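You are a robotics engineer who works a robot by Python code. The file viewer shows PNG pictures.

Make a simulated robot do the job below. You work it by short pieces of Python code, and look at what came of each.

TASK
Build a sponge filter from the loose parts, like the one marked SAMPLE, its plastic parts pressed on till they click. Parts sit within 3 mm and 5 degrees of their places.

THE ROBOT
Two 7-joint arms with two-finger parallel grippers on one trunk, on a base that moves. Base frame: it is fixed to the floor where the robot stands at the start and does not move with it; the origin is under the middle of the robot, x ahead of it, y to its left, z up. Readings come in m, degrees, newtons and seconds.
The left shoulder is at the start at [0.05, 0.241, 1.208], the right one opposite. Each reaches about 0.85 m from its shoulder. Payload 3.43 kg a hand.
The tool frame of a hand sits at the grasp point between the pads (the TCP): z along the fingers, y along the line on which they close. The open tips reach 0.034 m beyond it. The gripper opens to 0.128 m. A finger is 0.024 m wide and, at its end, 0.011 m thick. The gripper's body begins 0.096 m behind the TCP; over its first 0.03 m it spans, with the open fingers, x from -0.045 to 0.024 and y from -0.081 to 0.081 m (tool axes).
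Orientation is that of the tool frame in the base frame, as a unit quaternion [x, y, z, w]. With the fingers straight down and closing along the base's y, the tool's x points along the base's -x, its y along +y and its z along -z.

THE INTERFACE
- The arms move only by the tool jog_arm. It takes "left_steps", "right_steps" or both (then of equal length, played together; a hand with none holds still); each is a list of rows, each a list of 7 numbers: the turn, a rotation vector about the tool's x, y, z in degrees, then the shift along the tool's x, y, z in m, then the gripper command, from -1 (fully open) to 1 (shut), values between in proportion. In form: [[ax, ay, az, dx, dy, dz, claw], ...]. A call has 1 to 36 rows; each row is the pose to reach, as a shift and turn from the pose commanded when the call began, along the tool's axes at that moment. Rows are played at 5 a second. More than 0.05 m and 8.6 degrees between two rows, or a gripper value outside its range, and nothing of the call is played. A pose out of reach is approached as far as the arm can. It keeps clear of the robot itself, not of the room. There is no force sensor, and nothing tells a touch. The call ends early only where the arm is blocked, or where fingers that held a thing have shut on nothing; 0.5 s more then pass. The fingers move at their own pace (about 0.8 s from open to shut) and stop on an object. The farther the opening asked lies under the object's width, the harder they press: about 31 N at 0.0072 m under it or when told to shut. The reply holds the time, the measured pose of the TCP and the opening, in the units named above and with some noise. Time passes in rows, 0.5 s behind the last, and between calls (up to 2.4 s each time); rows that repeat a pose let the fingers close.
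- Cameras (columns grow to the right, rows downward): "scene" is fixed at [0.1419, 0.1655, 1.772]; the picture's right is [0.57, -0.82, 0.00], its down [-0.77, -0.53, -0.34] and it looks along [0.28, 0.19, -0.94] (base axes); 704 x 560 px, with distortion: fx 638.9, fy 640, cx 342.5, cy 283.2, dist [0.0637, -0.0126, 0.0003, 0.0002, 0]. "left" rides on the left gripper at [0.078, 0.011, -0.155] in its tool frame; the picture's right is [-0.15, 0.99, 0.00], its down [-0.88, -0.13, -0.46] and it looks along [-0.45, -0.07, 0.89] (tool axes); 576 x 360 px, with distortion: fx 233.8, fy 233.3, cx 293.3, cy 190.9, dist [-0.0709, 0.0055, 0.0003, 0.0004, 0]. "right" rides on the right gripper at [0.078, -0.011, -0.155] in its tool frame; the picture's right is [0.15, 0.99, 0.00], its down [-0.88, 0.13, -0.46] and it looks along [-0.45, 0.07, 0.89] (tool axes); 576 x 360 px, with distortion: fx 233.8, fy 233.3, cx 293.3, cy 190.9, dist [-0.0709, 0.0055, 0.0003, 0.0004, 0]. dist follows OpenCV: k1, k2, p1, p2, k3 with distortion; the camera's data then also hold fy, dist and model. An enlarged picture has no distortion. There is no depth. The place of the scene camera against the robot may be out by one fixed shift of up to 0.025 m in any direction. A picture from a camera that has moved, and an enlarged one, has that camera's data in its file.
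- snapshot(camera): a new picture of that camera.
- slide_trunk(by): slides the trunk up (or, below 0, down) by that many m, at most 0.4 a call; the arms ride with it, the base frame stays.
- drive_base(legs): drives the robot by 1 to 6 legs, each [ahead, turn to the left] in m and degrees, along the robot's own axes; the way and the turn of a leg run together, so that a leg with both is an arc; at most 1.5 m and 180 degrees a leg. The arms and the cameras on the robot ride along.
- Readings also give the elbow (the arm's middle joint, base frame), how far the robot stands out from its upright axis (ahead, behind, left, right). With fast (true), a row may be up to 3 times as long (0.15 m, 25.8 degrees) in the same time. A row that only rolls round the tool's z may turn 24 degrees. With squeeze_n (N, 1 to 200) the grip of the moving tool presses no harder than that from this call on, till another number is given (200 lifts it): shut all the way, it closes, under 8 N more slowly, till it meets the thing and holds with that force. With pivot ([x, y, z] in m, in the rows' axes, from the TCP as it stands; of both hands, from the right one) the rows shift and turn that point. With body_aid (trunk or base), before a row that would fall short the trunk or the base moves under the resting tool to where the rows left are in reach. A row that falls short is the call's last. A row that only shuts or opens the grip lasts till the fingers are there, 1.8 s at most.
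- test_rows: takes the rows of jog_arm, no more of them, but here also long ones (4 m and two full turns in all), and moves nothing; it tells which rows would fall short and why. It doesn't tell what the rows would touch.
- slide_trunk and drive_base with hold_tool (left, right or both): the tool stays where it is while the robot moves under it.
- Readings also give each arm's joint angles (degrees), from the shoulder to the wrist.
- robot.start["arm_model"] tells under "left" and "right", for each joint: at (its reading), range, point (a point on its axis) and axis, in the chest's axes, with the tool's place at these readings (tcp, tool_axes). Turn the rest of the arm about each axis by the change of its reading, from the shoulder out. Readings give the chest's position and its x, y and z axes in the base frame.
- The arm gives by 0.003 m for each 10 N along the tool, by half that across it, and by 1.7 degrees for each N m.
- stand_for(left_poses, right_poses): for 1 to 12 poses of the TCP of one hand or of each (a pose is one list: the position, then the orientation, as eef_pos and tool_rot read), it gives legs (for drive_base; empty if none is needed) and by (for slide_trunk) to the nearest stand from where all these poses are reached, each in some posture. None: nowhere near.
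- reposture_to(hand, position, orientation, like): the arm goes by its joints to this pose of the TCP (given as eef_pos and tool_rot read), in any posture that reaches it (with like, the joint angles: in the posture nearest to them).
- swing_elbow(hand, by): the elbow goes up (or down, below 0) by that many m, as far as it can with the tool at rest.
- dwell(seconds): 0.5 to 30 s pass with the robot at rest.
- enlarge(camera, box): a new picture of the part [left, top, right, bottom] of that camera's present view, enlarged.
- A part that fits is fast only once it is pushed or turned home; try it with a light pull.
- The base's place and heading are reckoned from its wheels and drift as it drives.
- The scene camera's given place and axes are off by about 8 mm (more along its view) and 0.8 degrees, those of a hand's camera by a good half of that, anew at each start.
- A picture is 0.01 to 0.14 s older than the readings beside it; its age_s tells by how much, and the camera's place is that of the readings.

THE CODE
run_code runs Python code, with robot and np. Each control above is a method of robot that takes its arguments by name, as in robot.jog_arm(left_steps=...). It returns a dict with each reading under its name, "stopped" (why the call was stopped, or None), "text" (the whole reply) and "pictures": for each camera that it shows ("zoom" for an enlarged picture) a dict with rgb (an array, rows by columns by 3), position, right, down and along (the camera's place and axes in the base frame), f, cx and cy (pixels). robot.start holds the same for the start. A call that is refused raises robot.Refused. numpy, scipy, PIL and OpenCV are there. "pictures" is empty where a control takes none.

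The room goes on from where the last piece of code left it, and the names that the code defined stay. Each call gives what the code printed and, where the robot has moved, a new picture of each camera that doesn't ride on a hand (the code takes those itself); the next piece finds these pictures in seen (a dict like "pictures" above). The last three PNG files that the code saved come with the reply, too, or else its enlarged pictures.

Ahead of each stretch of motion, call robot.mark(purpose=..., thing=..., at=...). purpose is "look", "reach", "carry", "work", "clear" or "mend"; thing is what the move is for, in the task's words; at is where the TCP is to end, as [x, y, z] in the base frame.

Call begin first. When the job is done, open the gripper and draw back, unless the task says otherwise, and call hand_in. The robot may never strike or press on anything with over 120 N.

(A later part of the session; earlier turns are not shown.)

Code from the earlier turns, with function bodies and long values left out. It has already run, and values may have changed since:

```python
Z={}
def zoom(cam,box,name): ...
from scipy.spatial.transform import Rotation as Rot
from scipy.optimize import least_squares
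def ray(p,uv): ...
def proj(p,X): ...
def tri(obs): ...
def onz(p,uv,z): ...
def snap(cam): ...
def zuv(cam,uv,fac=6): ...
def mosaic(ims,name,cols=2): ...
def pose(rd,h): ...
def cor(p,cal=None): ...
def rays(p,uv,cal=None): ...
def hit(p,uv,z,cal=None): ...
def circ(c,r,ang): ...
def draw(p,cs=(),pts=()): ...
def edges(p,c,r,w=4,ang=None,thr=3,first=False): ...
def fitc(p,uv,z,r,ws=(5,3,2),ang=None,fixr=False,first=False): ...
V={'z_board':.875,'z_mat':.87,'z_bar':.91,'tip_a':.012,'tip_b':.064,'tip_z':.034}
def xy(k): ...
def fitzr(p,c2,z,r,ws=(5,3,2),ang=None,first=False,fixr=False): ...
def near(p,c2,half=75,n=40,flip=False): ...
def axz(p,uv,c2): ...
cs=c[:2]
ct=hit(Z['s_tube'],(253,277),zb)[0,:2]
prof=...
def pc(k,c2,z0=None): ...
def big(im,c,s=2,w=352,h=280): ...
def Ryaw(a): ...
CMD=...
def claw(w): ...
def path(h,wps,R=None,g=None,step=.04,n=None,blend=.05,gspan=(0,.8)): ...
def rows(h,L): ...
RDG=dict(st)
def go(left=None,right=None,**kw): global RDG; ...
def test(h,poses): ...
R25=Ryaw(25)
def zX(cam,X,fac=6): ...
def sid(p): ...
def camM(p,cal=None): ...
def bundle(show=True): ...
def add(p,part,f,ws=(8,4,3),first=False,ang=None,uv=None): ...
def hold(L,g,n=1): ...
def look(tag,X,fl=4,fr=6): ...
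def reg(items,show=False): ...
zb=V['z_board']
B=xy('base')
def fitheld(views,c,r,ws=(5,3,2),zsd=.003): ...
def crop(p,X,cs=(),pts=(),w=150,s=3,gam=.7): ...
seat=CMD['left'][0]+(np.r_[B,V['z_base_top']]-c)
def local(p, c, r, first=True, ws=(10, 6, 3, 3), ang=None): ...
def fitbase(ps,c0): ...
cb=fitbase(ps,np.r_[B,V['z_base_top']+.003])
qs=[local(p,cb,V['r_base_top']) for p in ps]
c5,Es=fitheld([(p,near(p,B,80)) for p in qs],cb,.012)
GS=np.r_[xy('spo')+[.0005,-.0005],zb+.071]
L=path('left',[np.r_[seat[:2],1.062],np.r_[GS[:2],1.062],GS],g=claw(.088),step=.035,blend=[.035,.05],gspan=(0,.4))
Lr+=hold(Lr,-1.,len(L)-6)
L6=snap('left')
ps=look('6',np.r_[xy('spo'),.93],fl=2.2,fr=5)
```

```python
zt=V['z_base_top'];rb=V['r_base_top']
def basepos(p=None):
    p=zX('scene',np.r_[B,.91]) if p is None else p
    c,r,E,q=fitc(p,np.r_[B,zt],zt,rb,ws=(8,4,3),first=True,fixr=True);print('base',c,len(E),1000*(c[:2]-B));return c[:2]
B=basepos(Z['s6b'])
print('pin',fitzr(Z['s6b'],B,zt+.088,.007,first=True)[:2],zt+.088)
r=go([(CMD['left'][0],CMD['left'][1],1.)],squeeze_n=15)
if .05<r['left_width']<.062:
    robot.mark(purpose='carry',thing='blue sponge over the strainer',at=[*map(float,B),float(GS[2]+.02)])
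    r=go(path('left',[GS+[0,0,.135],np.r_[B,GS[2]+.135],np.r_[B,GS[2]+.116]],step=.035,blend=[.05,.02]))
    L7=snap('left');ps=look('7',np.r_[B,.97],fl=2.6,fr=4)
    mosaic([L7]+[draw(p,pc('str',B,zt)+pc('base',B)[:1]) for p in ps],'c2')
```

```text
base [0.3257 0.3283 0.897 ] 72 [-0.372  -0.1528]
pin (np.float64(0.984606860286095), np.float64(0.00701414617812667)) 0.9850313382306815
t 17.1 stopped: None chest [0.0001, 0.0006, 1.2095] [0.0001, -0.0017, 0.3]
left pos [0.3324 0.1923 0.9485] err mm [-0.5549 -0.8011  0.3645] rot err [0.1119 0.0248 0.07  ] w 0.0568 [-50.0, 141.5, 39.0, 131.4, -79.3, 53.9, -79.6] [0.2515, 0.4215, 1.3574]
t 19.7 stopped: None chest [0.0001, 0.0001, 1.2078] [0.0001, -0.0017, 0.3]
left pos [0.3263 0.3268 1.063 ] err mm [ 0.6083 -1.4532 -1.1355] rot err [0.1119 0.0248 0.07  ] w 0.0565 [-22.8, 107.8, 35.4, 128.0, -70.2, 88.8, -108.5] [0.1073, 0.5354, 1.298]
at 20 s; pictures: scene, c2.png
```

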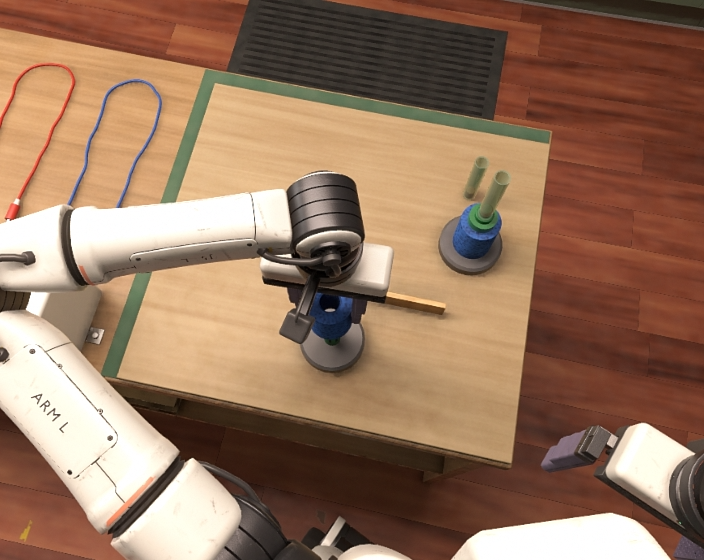

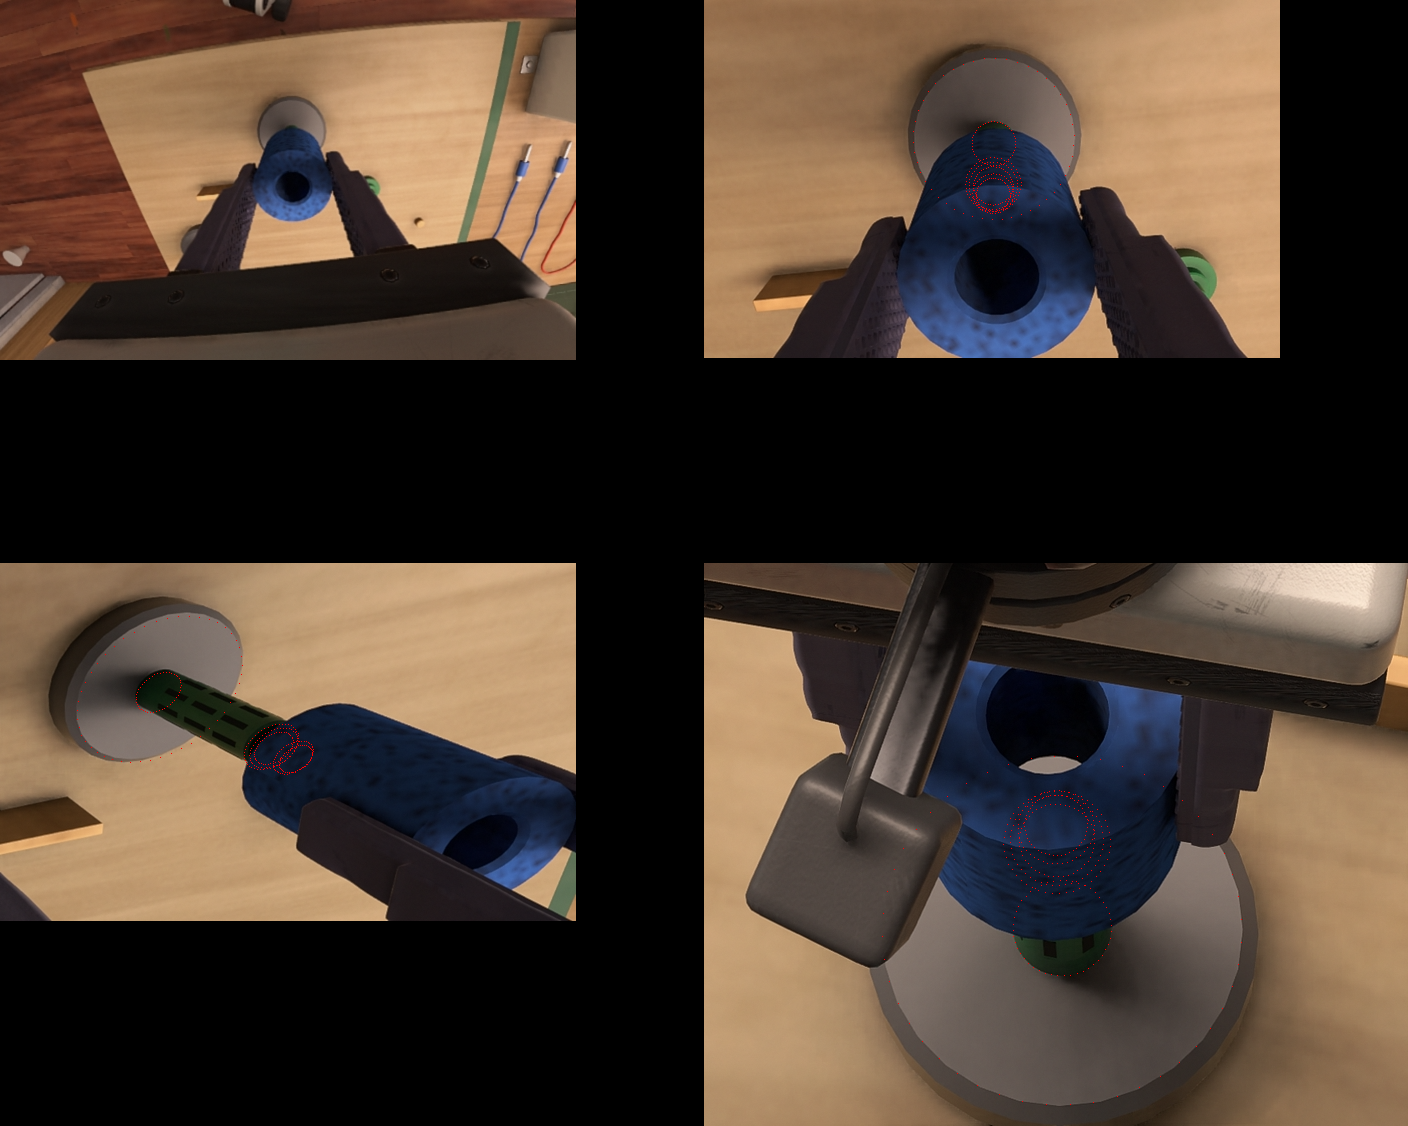

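```python
def shifts():
    S={'scene':np.zeros(3)}
    for cam in('left','right'):
        p=zX(cam,np.r_[B,zt],4.5 if cam=='left' else 6)
        cc,rr,E,q=fitc(p,np.r_[B,zt],zt,rb,ws=(10,6,3,3),first=True,fixr=True,ang=near(p,B,110,70))
        S[cam]=np.r_[B,zt]-cc;print(cam,'shift',1000*S[cam],len(E))
    return S
def reglook(X,S,fl=4,fr=6):
    out=[]
    for cam,f in(('left',fl),('right',fr),('scene',6)):
        o=cor(zX(cam,X,f));o['position']=o['position']+S[cam];o['done']=True;out.append(o)
    return out
S=shifts();qs=reglook(np.r_[B,1.0],S,fl=5)
c,Es=fitheld([(p,near(p,B,75)) for p in qs],np.r_[B,zb+.115],.0289,ws=(8,4,2))
qt=reglook(np.r_[B,1.063],S,fl=3.5,fr=5)
ctop,Et=fitheld([(p,None) for p in qt],c+[0,0,.072],.0289,ws=(8,4,2))
print('bottom',1000*(c-np.r_[B,zt]),'top',1000*(ctop-np.r_[B,zt]))
mosaic([crop(p,c,[(c,.0289)],E,w=300,s=2) for p,E in zip(qs,Es)]+[crop(p,ctop,[(ctop,.0289)],E,w=300,s=2) for p,E in zip(qt,Et)],'c3',3)
```

```text
left shift [ 0.1533 -0.3705  0.    ] 70
right shift [1.6563 1.414  0.    ] 70
held [0.3258 0.3293 0.9926] n [37, 39, 36] inl 0.94 sd [0.0544 0.1014 0.1293]
held [0.3258 0.3291 1.0645] n [66, 48, 48] inl 0.83 sd [0.0537 0.0653 0.0619]
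bottom [ 0.1461  1.0365 95.5745] top [  0.1214   0.8927 167.5039]
at 20 s; pictures: c3.png
```

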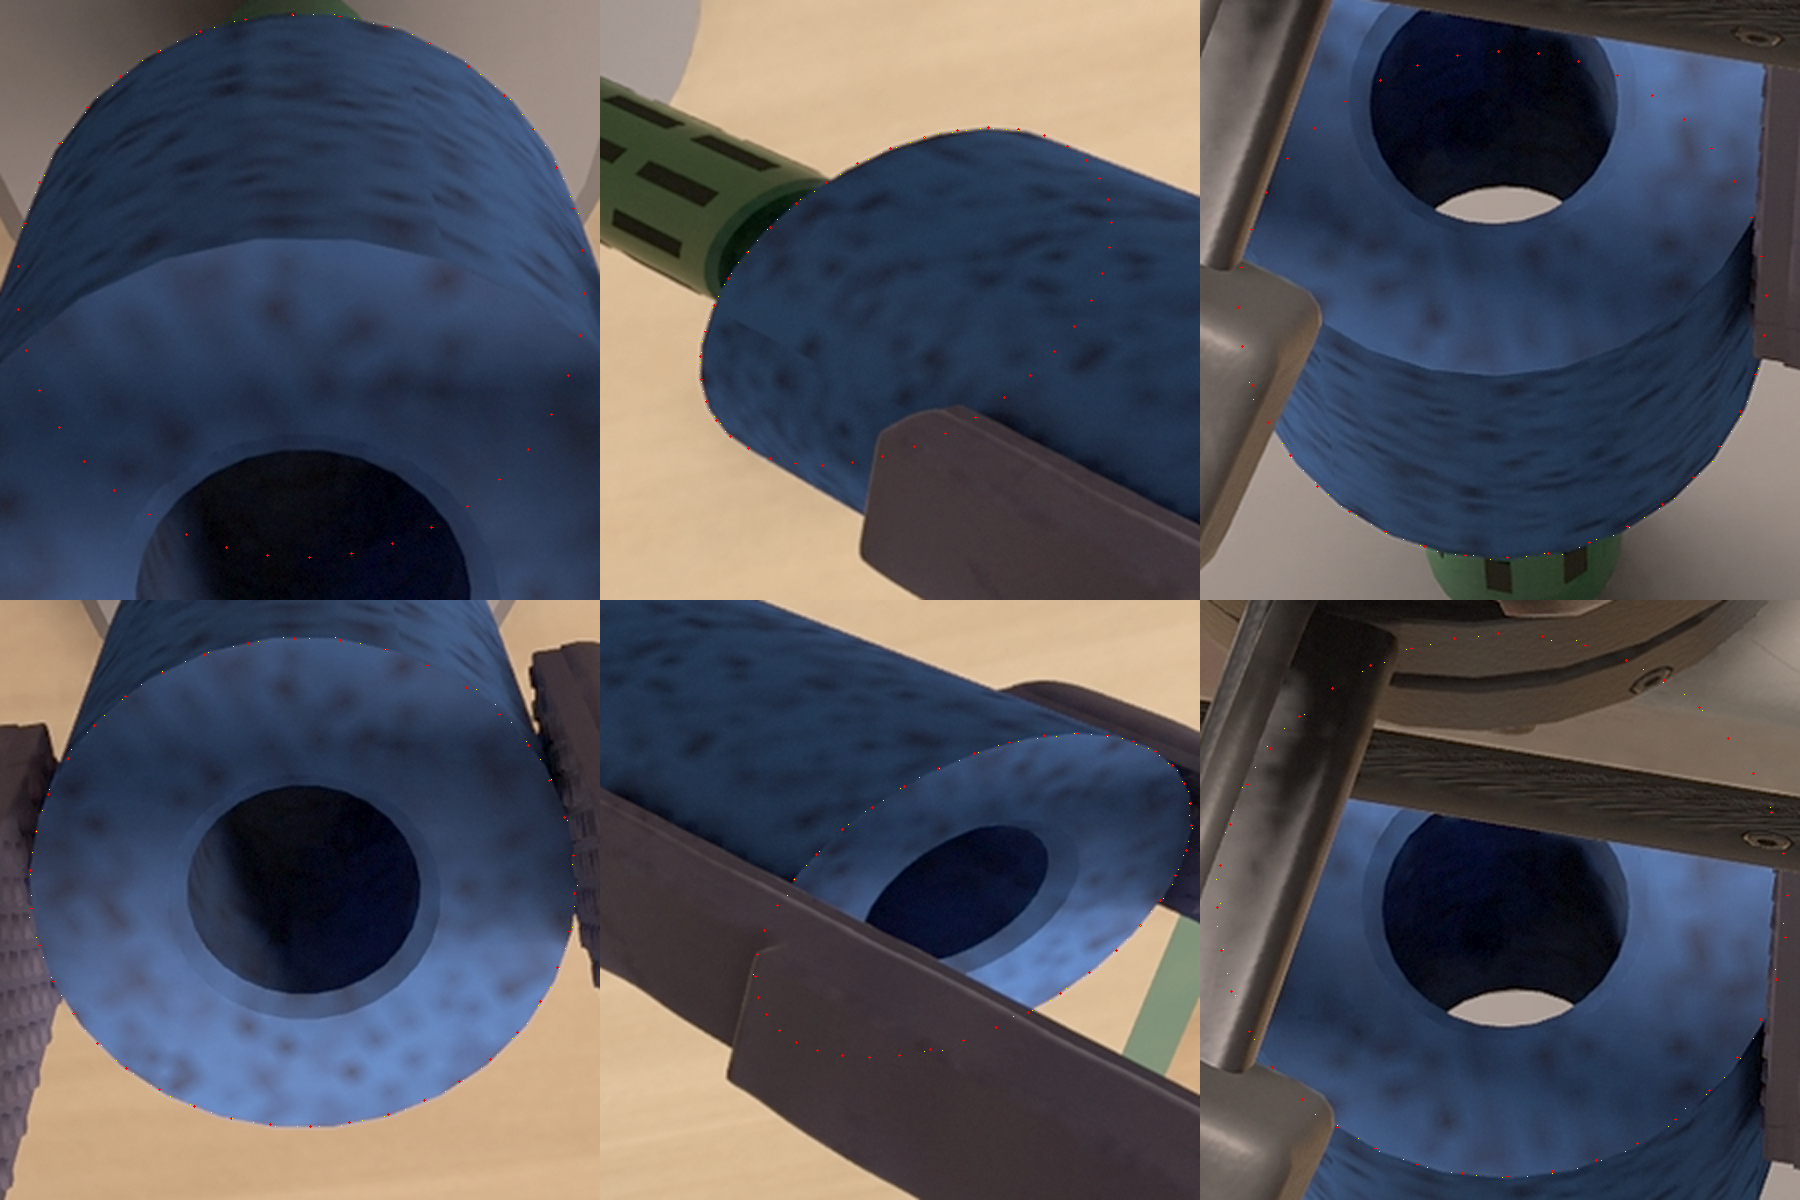

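```python
seat2=CMD['left'][0]+(np.r_[B,zt]-c);print(seat2)
robot.mark(purpose='work',thing='slide the sponge down the strainer',at=list(map(float,seat2)))
r=go(path('left',[seat2+[0,0,.086],seat2-[0,0,.002]],step=.012,blend=.004))
B=basepos();S=shifts();qs=reglook(np.r_[B,.935],S,fl=2.6,fr=5)
c,Es=fitheld([(p,near(p,B,75)) for p in qs],np.r_[B,zt+.001],.0289,ws=(8,4,2));print('bottom',1000*(c-np.r_[B,zt]))
mosaic([crop(p,c+[0,0,.038],pc('spo',B,zt),E,w=350,s=2) for p,E in zip(qs,Es)],'c4',2)
```

```text
[0.3255 0.3272 0.9686]
t 22.2 stopped: None chest [-0.001, -0.0013, 1.208] [0.0001, -0.0017, 0.3]
left pos [0.3253 0.3262 0.968 ] err mm [-0.2456 -1.0167  1.439 ] rot err [ 0.1118  0.0248 -0.1785] w 0.0565 [-36.0, 107.1, 29.1, 131.0, -84.7, 75.0, -105.5] [0.1229, 0.5327, 1.2792]
base [0.3256 0.3273 0.897 ] 24 [-0.0664 -0.922 ]
left shift [0.4377 0.6919 0.    ] 27
right shift [1.7452 1.3304 0.    ] 52
held [0.3259 0.3277 0.8971] n [40, 36, 32] inl 0.8 sd [0.0577 0.0854 0.1842]
bottom [0.3031 0.4049 0.0853]
at 22 s; pictures: scene, c4.png
```

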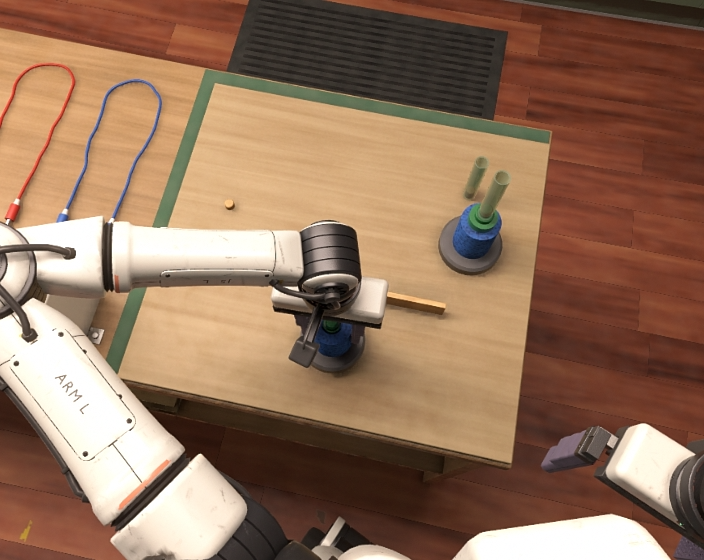

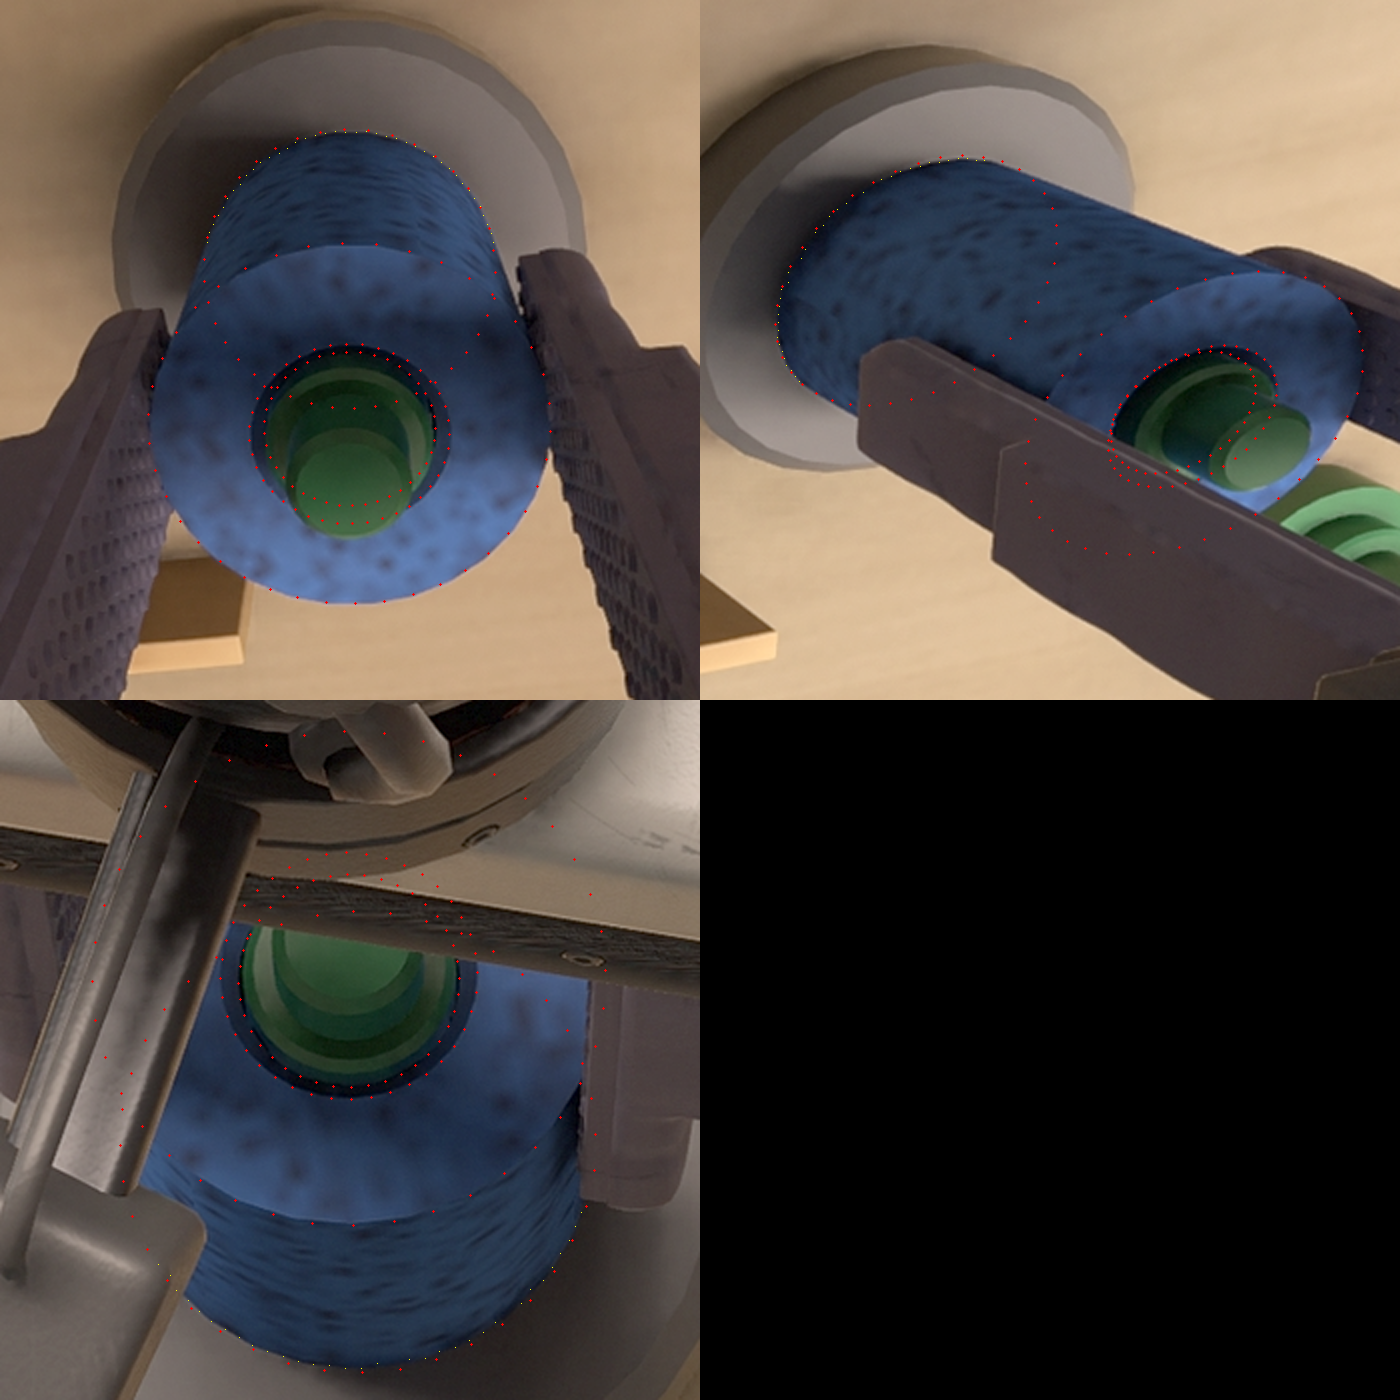

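```python
cS=np.r_[xy('spo'),V['z_spo_top']]
ql=local(Z['l6'],cS,.0289,first=False,ws=(5,3,2));qr=local(Z['r6'],cS,.0289,first=False,ws=(8,4,2))
X,e=tri([(ql,(398,119)),(qr,(385,101))]);print(X,e,'tip below TCP',.9486-X[2],'cmd',GS[2]-X[2])
mosaic([crop(ql,X,[],[(398,119)],w=100,s=5),crop(qr,X,[],[(385,101)],w=100,s=5)],'d0')
Rt=lambda yaw,tilt:Ryaw(yaw)@Rot.from_euler('y',-tilt,degrees=True).as_matrix()
print(Rt(0,15))
```

```text
left shift [1.1248 0.0581 0.    ] 67
right shift [1.7454 1.05   0.    ] 70
[0.3017 0.2278 0.9198] [np.float64(0.1), np.float64(0.1)] tip below TCP 0.028758762971406227 cmd 0.028294218626542467
[[-0.9659  0.      0.2588]
 [ 0.      1.      0.    ]
 [-0.2588  0.     -0.9659]]
at 22 s; pictures: d0.png
```

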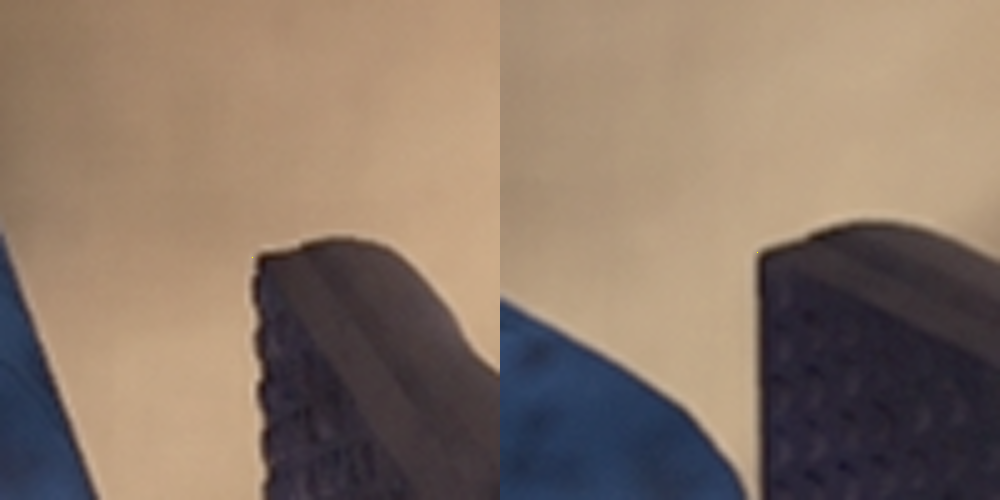

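```python
robot.mark(purpose='clear',thing='let go of the sponge',at=list(map(float,seat2)))
r=go([(seat2,R25,claw(.078))],squeeze_n=200)
GC=np.r_[xy('cap')+[0,-.0008],zb+.0355]
robot.mark(purpose='reach',thing='green cap of the sponge filter',at=list(map(float,GC)))
r=go(path('left',[np.r_[seat2[:2],1.062],np.r_[GC[:2],1.062],GC],g=claw(.064),step=.035,blend=[.035,.06],gspan=(.4,.8)))
L8=snap('left');ps=look('8',np.r_[xy('cap'),.89],fl=3,fr=6)
Z['s8b']=zX('scene',np.r_[B,.93]);B=basepos(Z['s8b'])
print('sponge top',fitzr(Z['s8b'],B,zt+.072,.0289)[:2],zt+.072)
mosaic([L8]+[draw(p,pc('cap',xy('cap'))) for p in ps]+[draw(Z['s8b'],pc('spo',B,zt))],'d1')
```

```text
t 22.9 stopped: None chest [-0.0007, -0.0011, 1.2078] [0.0001, -0.0017, 0.3]
left pos [0.3253 0.3262 0.968 ] err mm [-0.2456 -1.0167 -0.561 ] rot err [ 0.      0.     -0.1785] w 0.0778 [-35.9, 107.1, 29.0, 131.1, -84.6, 75.0, -105.5] [0.1208, 0.5342, 1.2783]
t 26.1 stopped: None chest [0.0004, 0.0007, 1.2074] [0.0001, -0.0017, 0.3]
left pos [0.3798 0.4673 0.9121] err mm [ 0.4984 -0.6117 -0.5355] rot err [ 0.2237  0.0496 -0.1785] w 0.0649 [-39.8, 101.0, 22.2, 104.8, -86.3, 70.6, -135.2] [0.1064, 0.543, 1.2452]
base [0.3255 0.3273 0.897 ] 57 [-0.0819 -0.0569]
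sponge top (np.float64(0.9708154713640679), np.float64(0.028870376790849972)) 0.9690313382306814
at 26 s; pictures: scene, d1.png
```

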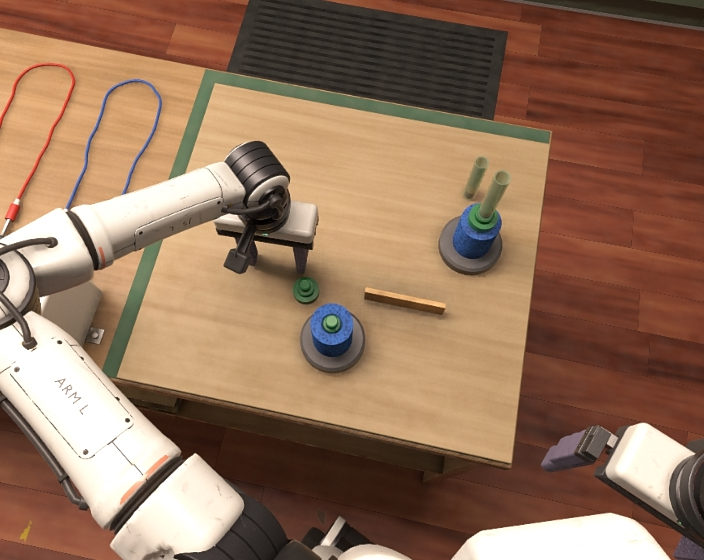

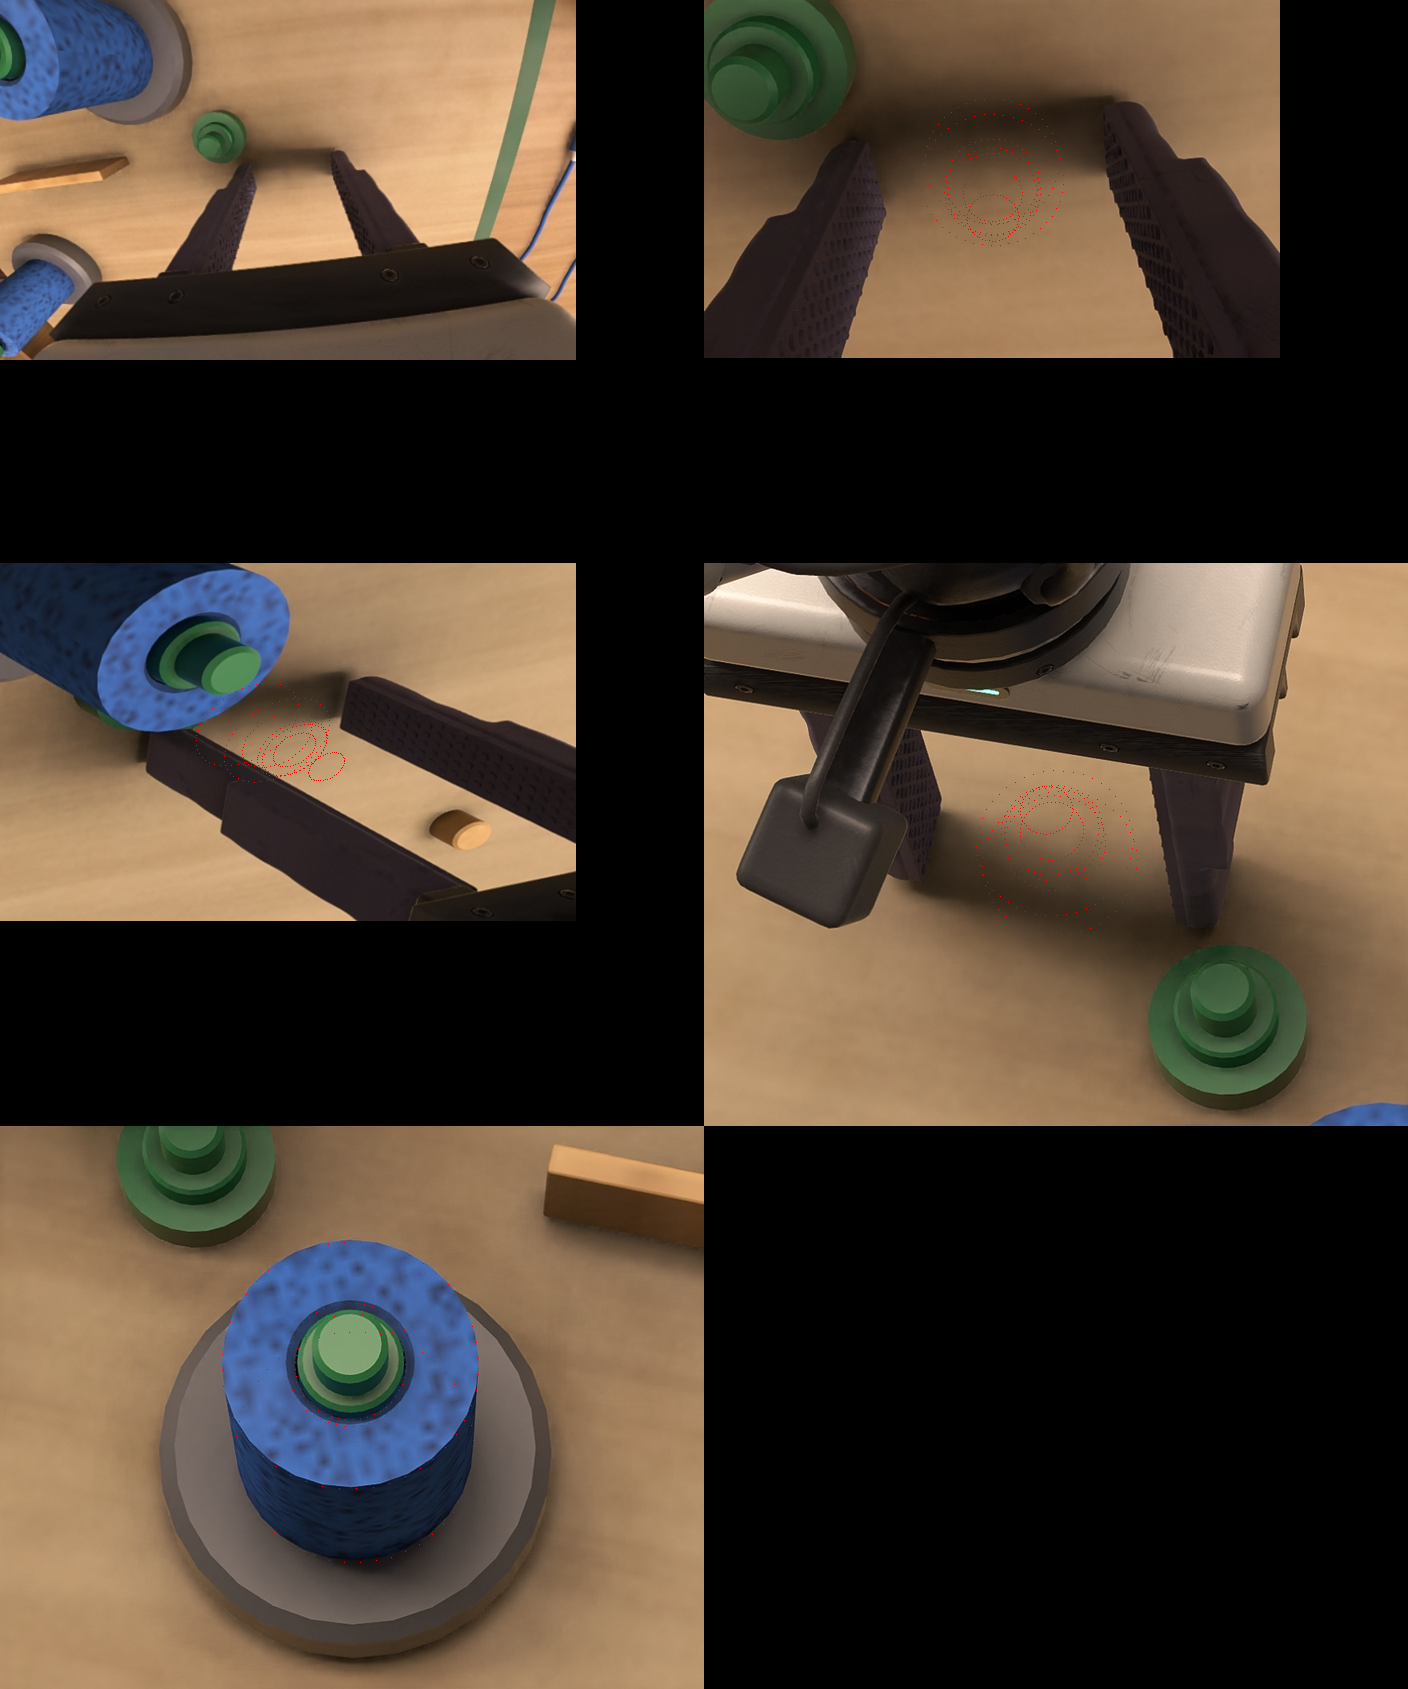

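```python
old=xy('cap')
c,r_,E,q=fitc(Z['s8'],(1220-704,988-563),V['z_cap_pin'],.0065,first=True);print(c,r_,len(E))
p=zX('scene',np.r_[c[:2],.89]);c,r_,E,q=fitc(p,np.r_[c[:2],V['z_cap_fl']],V['z_cap_fl'],.02,ws=(3,2));print(c,r_,len(E),'moved',c[:2]-old)
CP=c[:2]
pl=zX('left',np.r_[CP,.89],5);print(fitc(pl,c,c[2],.02,ws=(8,4,2))[:2])
pt=zX('scene',np.r_[ct,.95])
for P in (Z['s_tube'],pt):print('tube',fitc(P,np.r_[ct,zb+.1],zb+.1,.0105,ws=(4,3,2))[:2])
for P in (Z['s_samp'],zX('scene',np.r_[cs,.92])):print('sample',fitc(P,np.r_[cs,zt],zt,rb,ws=(8,4,3),first=True)[:2])
for a in(25,45,60):print(a,Ryaw(a).T@np.r_[B-CP,0],Ryaw(a).T@np.r_[xy('b1')-CP,0])
mosaic([draw(p,pc('cap',CP)),pt],'d2')
```

```text
[0.3659 0.4047 0.9131] 0.006503273136456697 64
[0.366  0.4048 0.8901] 0.019954740084182573 72 moved [-0.0133 -0.064 ]
(array([0.3643, 0.4042, 0.8901]), np.float64(0.02003463673953184))
tube (array([0.6492, 0.286 , 0.9771]), np.float64(0.010500193490644799))
tube (array([0.6492, 0.286 , 0.9771]), np.float64(0.010486617691442693))
sample (array([0.5714, 0.2395, 0.897 ]), np.float64(0.04383804490058641))
sample (array([0.5714, 0.2395, 0.897 ]), np.float64(0.04384213394373032))
25 [ 0.0694 -0.0531  0.    ] [-0.0106 -0.0889  0.    ]
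45 [ 0.0834 -0.0262  0.    ] [ 0.0204 -0.0872  0.    ]
60 [ 0.0873 -0.0037  0.    ] [ 0.0423 -0.0789  0.    ]
at 26 s; pictures: d2.png
```

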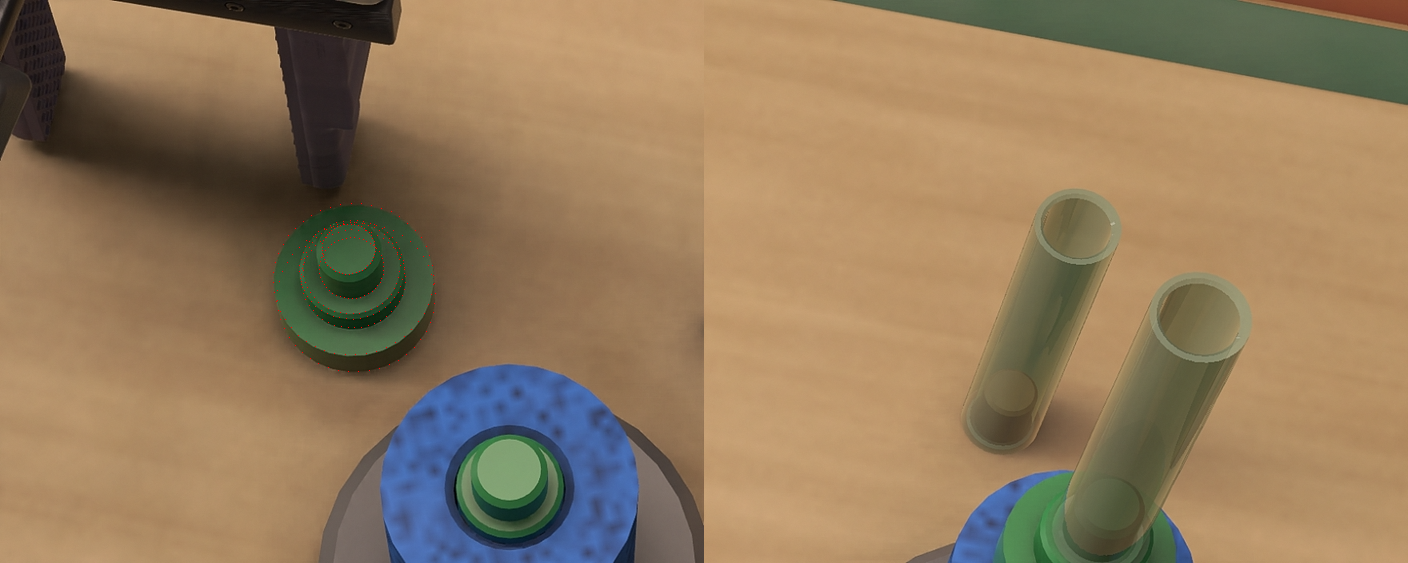

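```python
R45=Ryaw(45)
GC=np.r_[CP+[0,-.0008],zb+.0345]
robot.mark(purpose='mend',thing='green cap, at its new place',at=list(map(float,GC)))
p0=CMD['left'][0]
r=go(path('left',[p0+[0,0,.052],np.r_[GC[:2],p0[2]+.052],GC],R=R45,g=claw(.06),step=.025,blend=[.022,.022]))
L9=snap('left');ps=look('9',np.r_[CP,.89],fl=3,fr=6)
mosaic([L9]+[draw(p,pc('cap',CP)) for p in ps],'d3')
```

```text
t 28.3 stopped: None chest [0.0001, 0.001, 1.2079] [0.0001, -0.0017, 0.3]
left pos [0.3665 0.4031 0.9105] err mm [ 0.5259 -0.8601 -1.1355] rot err [-0.2118 -0.0877 -0.0776] w 0.062 [-42.8, 104.9, 23.9, 115.3, -88.3, 67.4, -101.8] [0.1228, 0.5375, 1.2603]
at 28 s; pictures: scene, d3.png
```

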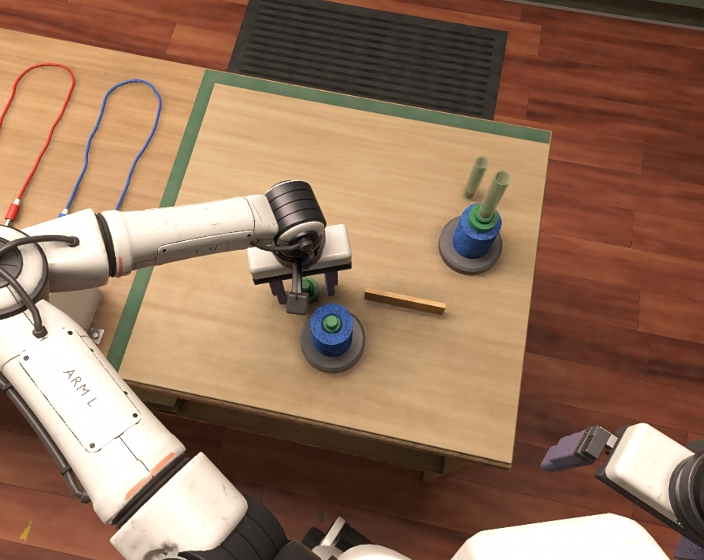

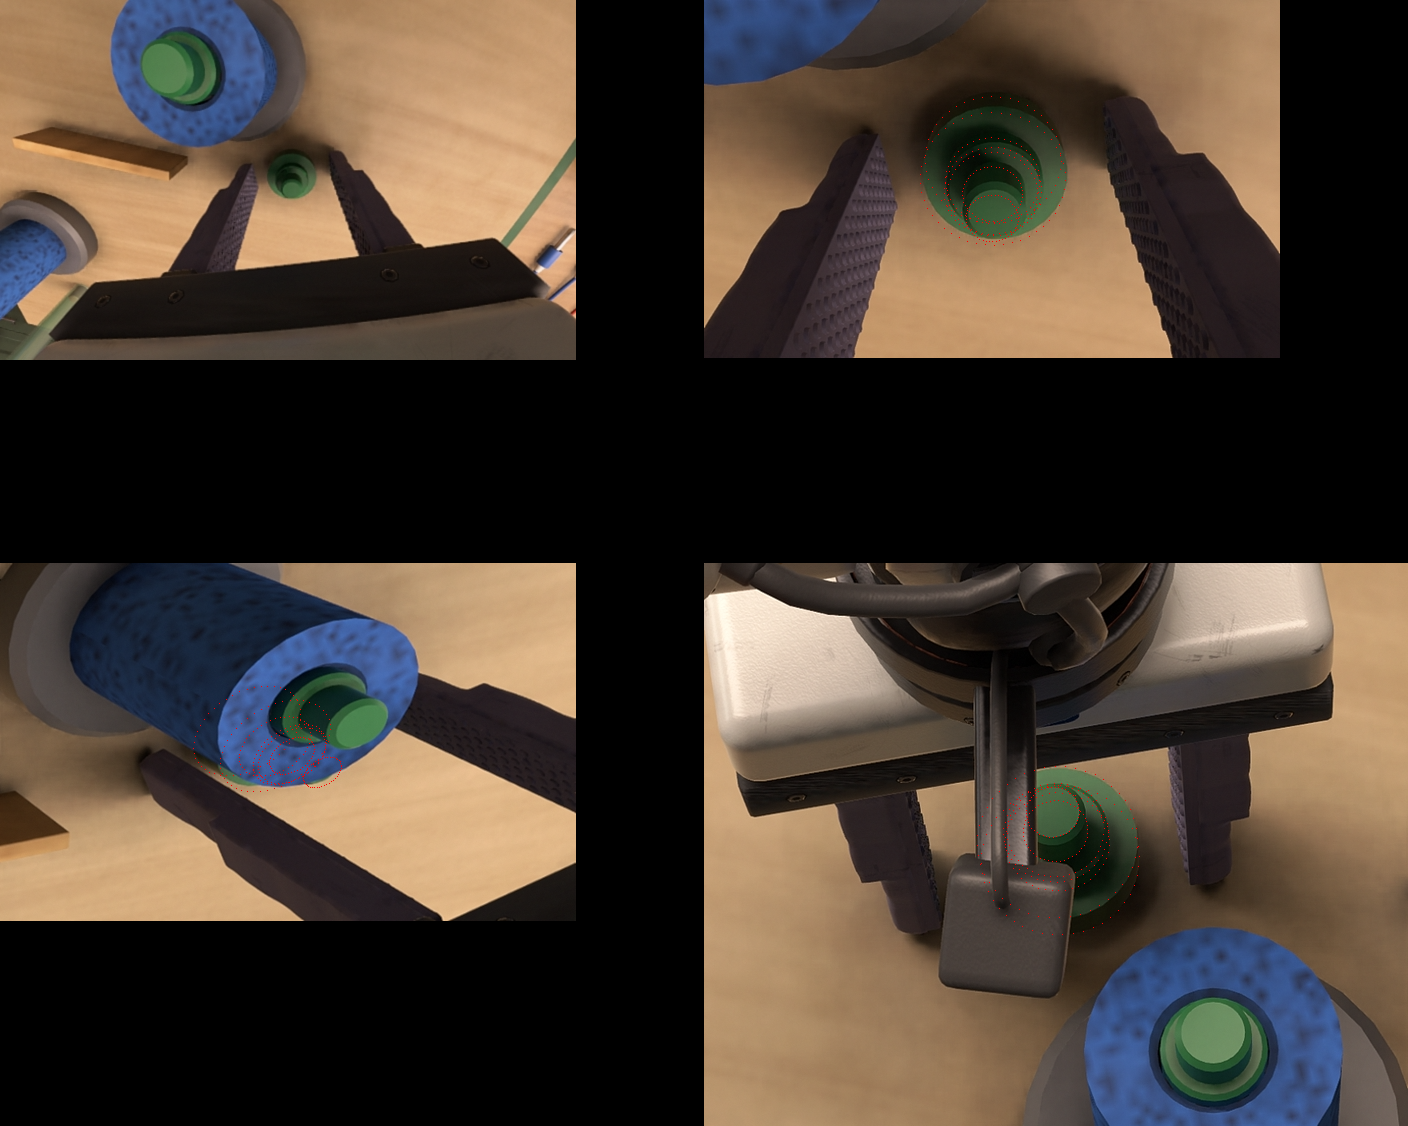

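```python
robot.mark(purpose='reach',thing='grip the green cap',at=list(map(float,GC)))
r=go([(CMD['left'][0],CMD['left'][1],1.)])
if .035<r['left_width']<.043:
    robot.mark(purpose='carry',thing='green cap onto the strainer',at=[*map(float,B),float(GC[2]+.096)])
    T=B+[0,-.0008]
    r=go(path('left',[GC+[0,0,.134],np.r_[T,GC[2]+.134],np.r_[T,GC[2]+.116]],R=Ryaw(20),step=.035,blend=[.04,.02]))
    print(basepos());S=shifts();qs=reglook(np.r_[B,.995],S,fl=4.5)
    c,Es=fitheld([(p,near(p,B,70)) for p in qs],np.r_[B,zb+.116],.02,ws=(7,4,2))
    cf,Ef=fitheld([(p,None) for p in qs],c+[0,0,.013],.02,ws=(5,3,2))
    print('bottom',1000*(c-np.r_[B,zt+.076]),'flange',1000*(cf-np.r_[B,zt+.089]))
    mosaic([crop(p,c+[0,0,.01],pc('cap',c[:2],c[2]),E,w=340,s=2) for p,E in zip(qs,Es)],'d4',2)
```

```text
t 29.2 stopped: None chest [0.0004, 0.0007, 1.2079] [0.0001, -0.0017, 0.3]
left pos [0.3668 0.4029 0.9105] err mm [ 0.8259 -1.0601 -1.1355] rot err [-0.1058 -0.0438  0.0282] w 0.039 [-42.8, 104.9, 23.9, 115.3, -88.3, 67.4, -101.8] [0.1228, 0.5375, 1.2603]
t 31.5 stopped: None chest [-0.0, -0.0004, 1.2092] [0.0001, -0.0017, 0.3]
left pos [0.325  0.3241 1.0274] err mm [-0.5434 -2.3743 -0.2355] rot err [-0.1327  0.0929  0.1487] w 0.039 [-27.6, 106.9, 33.2, 130.2, -75.4, 83.8, -111.8] [0.1103, 0.5353, 1.2878]
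base [0.3256 0.3274 0.897 ] 42 [0.0996 0.0991]
[0.3256 0.3274]
left shift [0.1016 0.4117 0.    ] 69
right shift [1.5958 1.4142 0.    ] 58
held [0.3249 0.3255 0.994 ] n [39, 25, 35] inl 0.93 sd [0.0614 0.0657 0.1128]
held [0.325  0.3255 1.0068] n [69, 35, 57] inl 0.8 sd [0.0609 0.054  0.1199]
bottom [-0.6126 -1.8207 20.9546] flange [-0.5699 -1.7486 20.7883]
at 31 s; pictures: scene, d4.png
```

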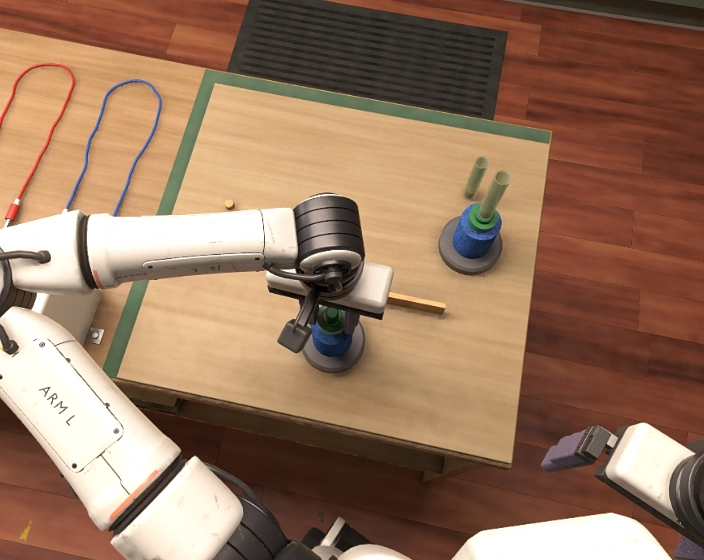

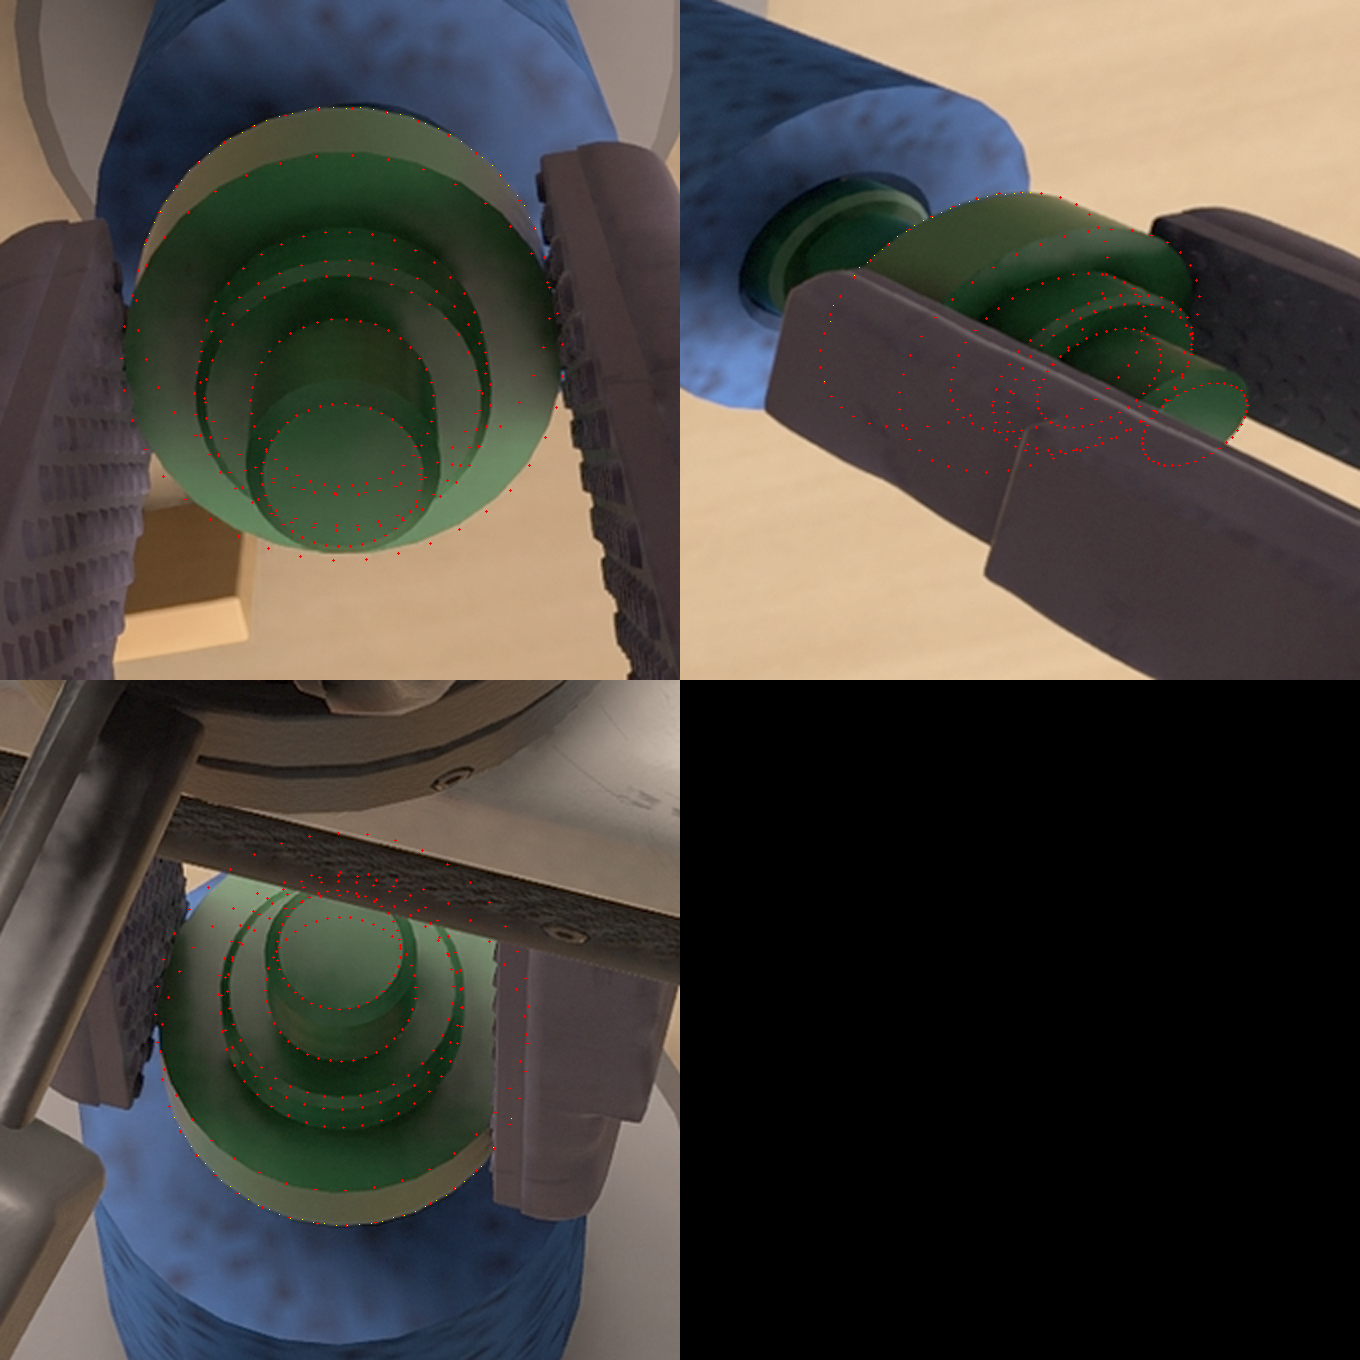

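```python
prof['cap']=[(0,20),(13,20),(13,13),(21,13),(22,12),(22,8),(36,6.5)]
seat3=CMD['left'][0]+(np.r_[B,zt+.076]-c)*[.9,.85,1];print(seat3)
robot.mark(purpose='work',thing='press the cap onto the strainer till it clicks',at=list(map(float,seat3)))
r=go(path('left',[seat3+[0,0,.015],seat3-[0,0,.0075]],step=.005,blend=.003))
def capcheck(name,z0):
    global B
    B=basepos();S=shifts();qs=reglook(np.r_[B,.98],S,fl=4)
    c,Es=fitheld([(p,near(p,B,70)) for p in qs],np.r_[B,z0],.02,ws=(7,4,2))
    cf,Ef=fitheld([(p,None) for p in qs],c+[0,0,.013],.02,ws=(5,3,2))
    sp,_=fitheld([(p,near(p,B,100)) for p in qs],np.r_[B,zt+.072],.0289,ws=(6,3,2))
    print('bottom',1000*(c-np.r_[B,zt+.076]),'flange',1000*(cf-np.r_[B,zt+.089]),'sponge',1000*(sp-np.r_[B,zt+.072]))
    mosaic([crop(p,c+[0,0,.01],pc('cap',B,zt+.076),E,w=340,s=2) for p,E in zip(qs,Es)],name,2)
capcheck('d5',c[2]+r['left_eef_pos'][2]-1.0274)
```

```text
[0.3261 0.328  1.0067]
t 33.2 stopped: None chest [-0.0007, -0.0016, 1.2088] [0.0001, -0.0017, 0.3]
left pos [0.3255 0.3262 1.0062] err mm [-0.5947 -1.822   7.0191] rot err [ 0.0597 -0.3384  0.1487] w 0.039 [-29.9, 106.3, 31.1, 130.8, -79.2, 80.8, -111.7] [0.1134, 0.5377, 1.2835]
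base [0.3256 0.3274 0.897 ] 44 [0.0783 0.1512]
left shift [ 0.175  -0.2787  0.    ] 59
right shift [ 1.2225 -1.2891  0.    ] 55
held [0.3257 0.3275 0.9736] n [39, 20, 33] inl 0.9 sd [0.0642 0.0801 0.1394]
held [0.3257 0.3275 0.9866] n [68, 33, 61] inl 0.82 sd [0.052  0.0636 0.0995]
held [0.326  0.3278 0.9692] n [30, 39, 31] inl 0.92 sd [0.0527 0.1071 0.1358]
bottom [0.0913 0.0246 0.5244] flange [0.0795 0.0261 0.6073] sponge [0.3296 0.3766 0.2143]
at 33 s; pictures: scene, d5.png
```

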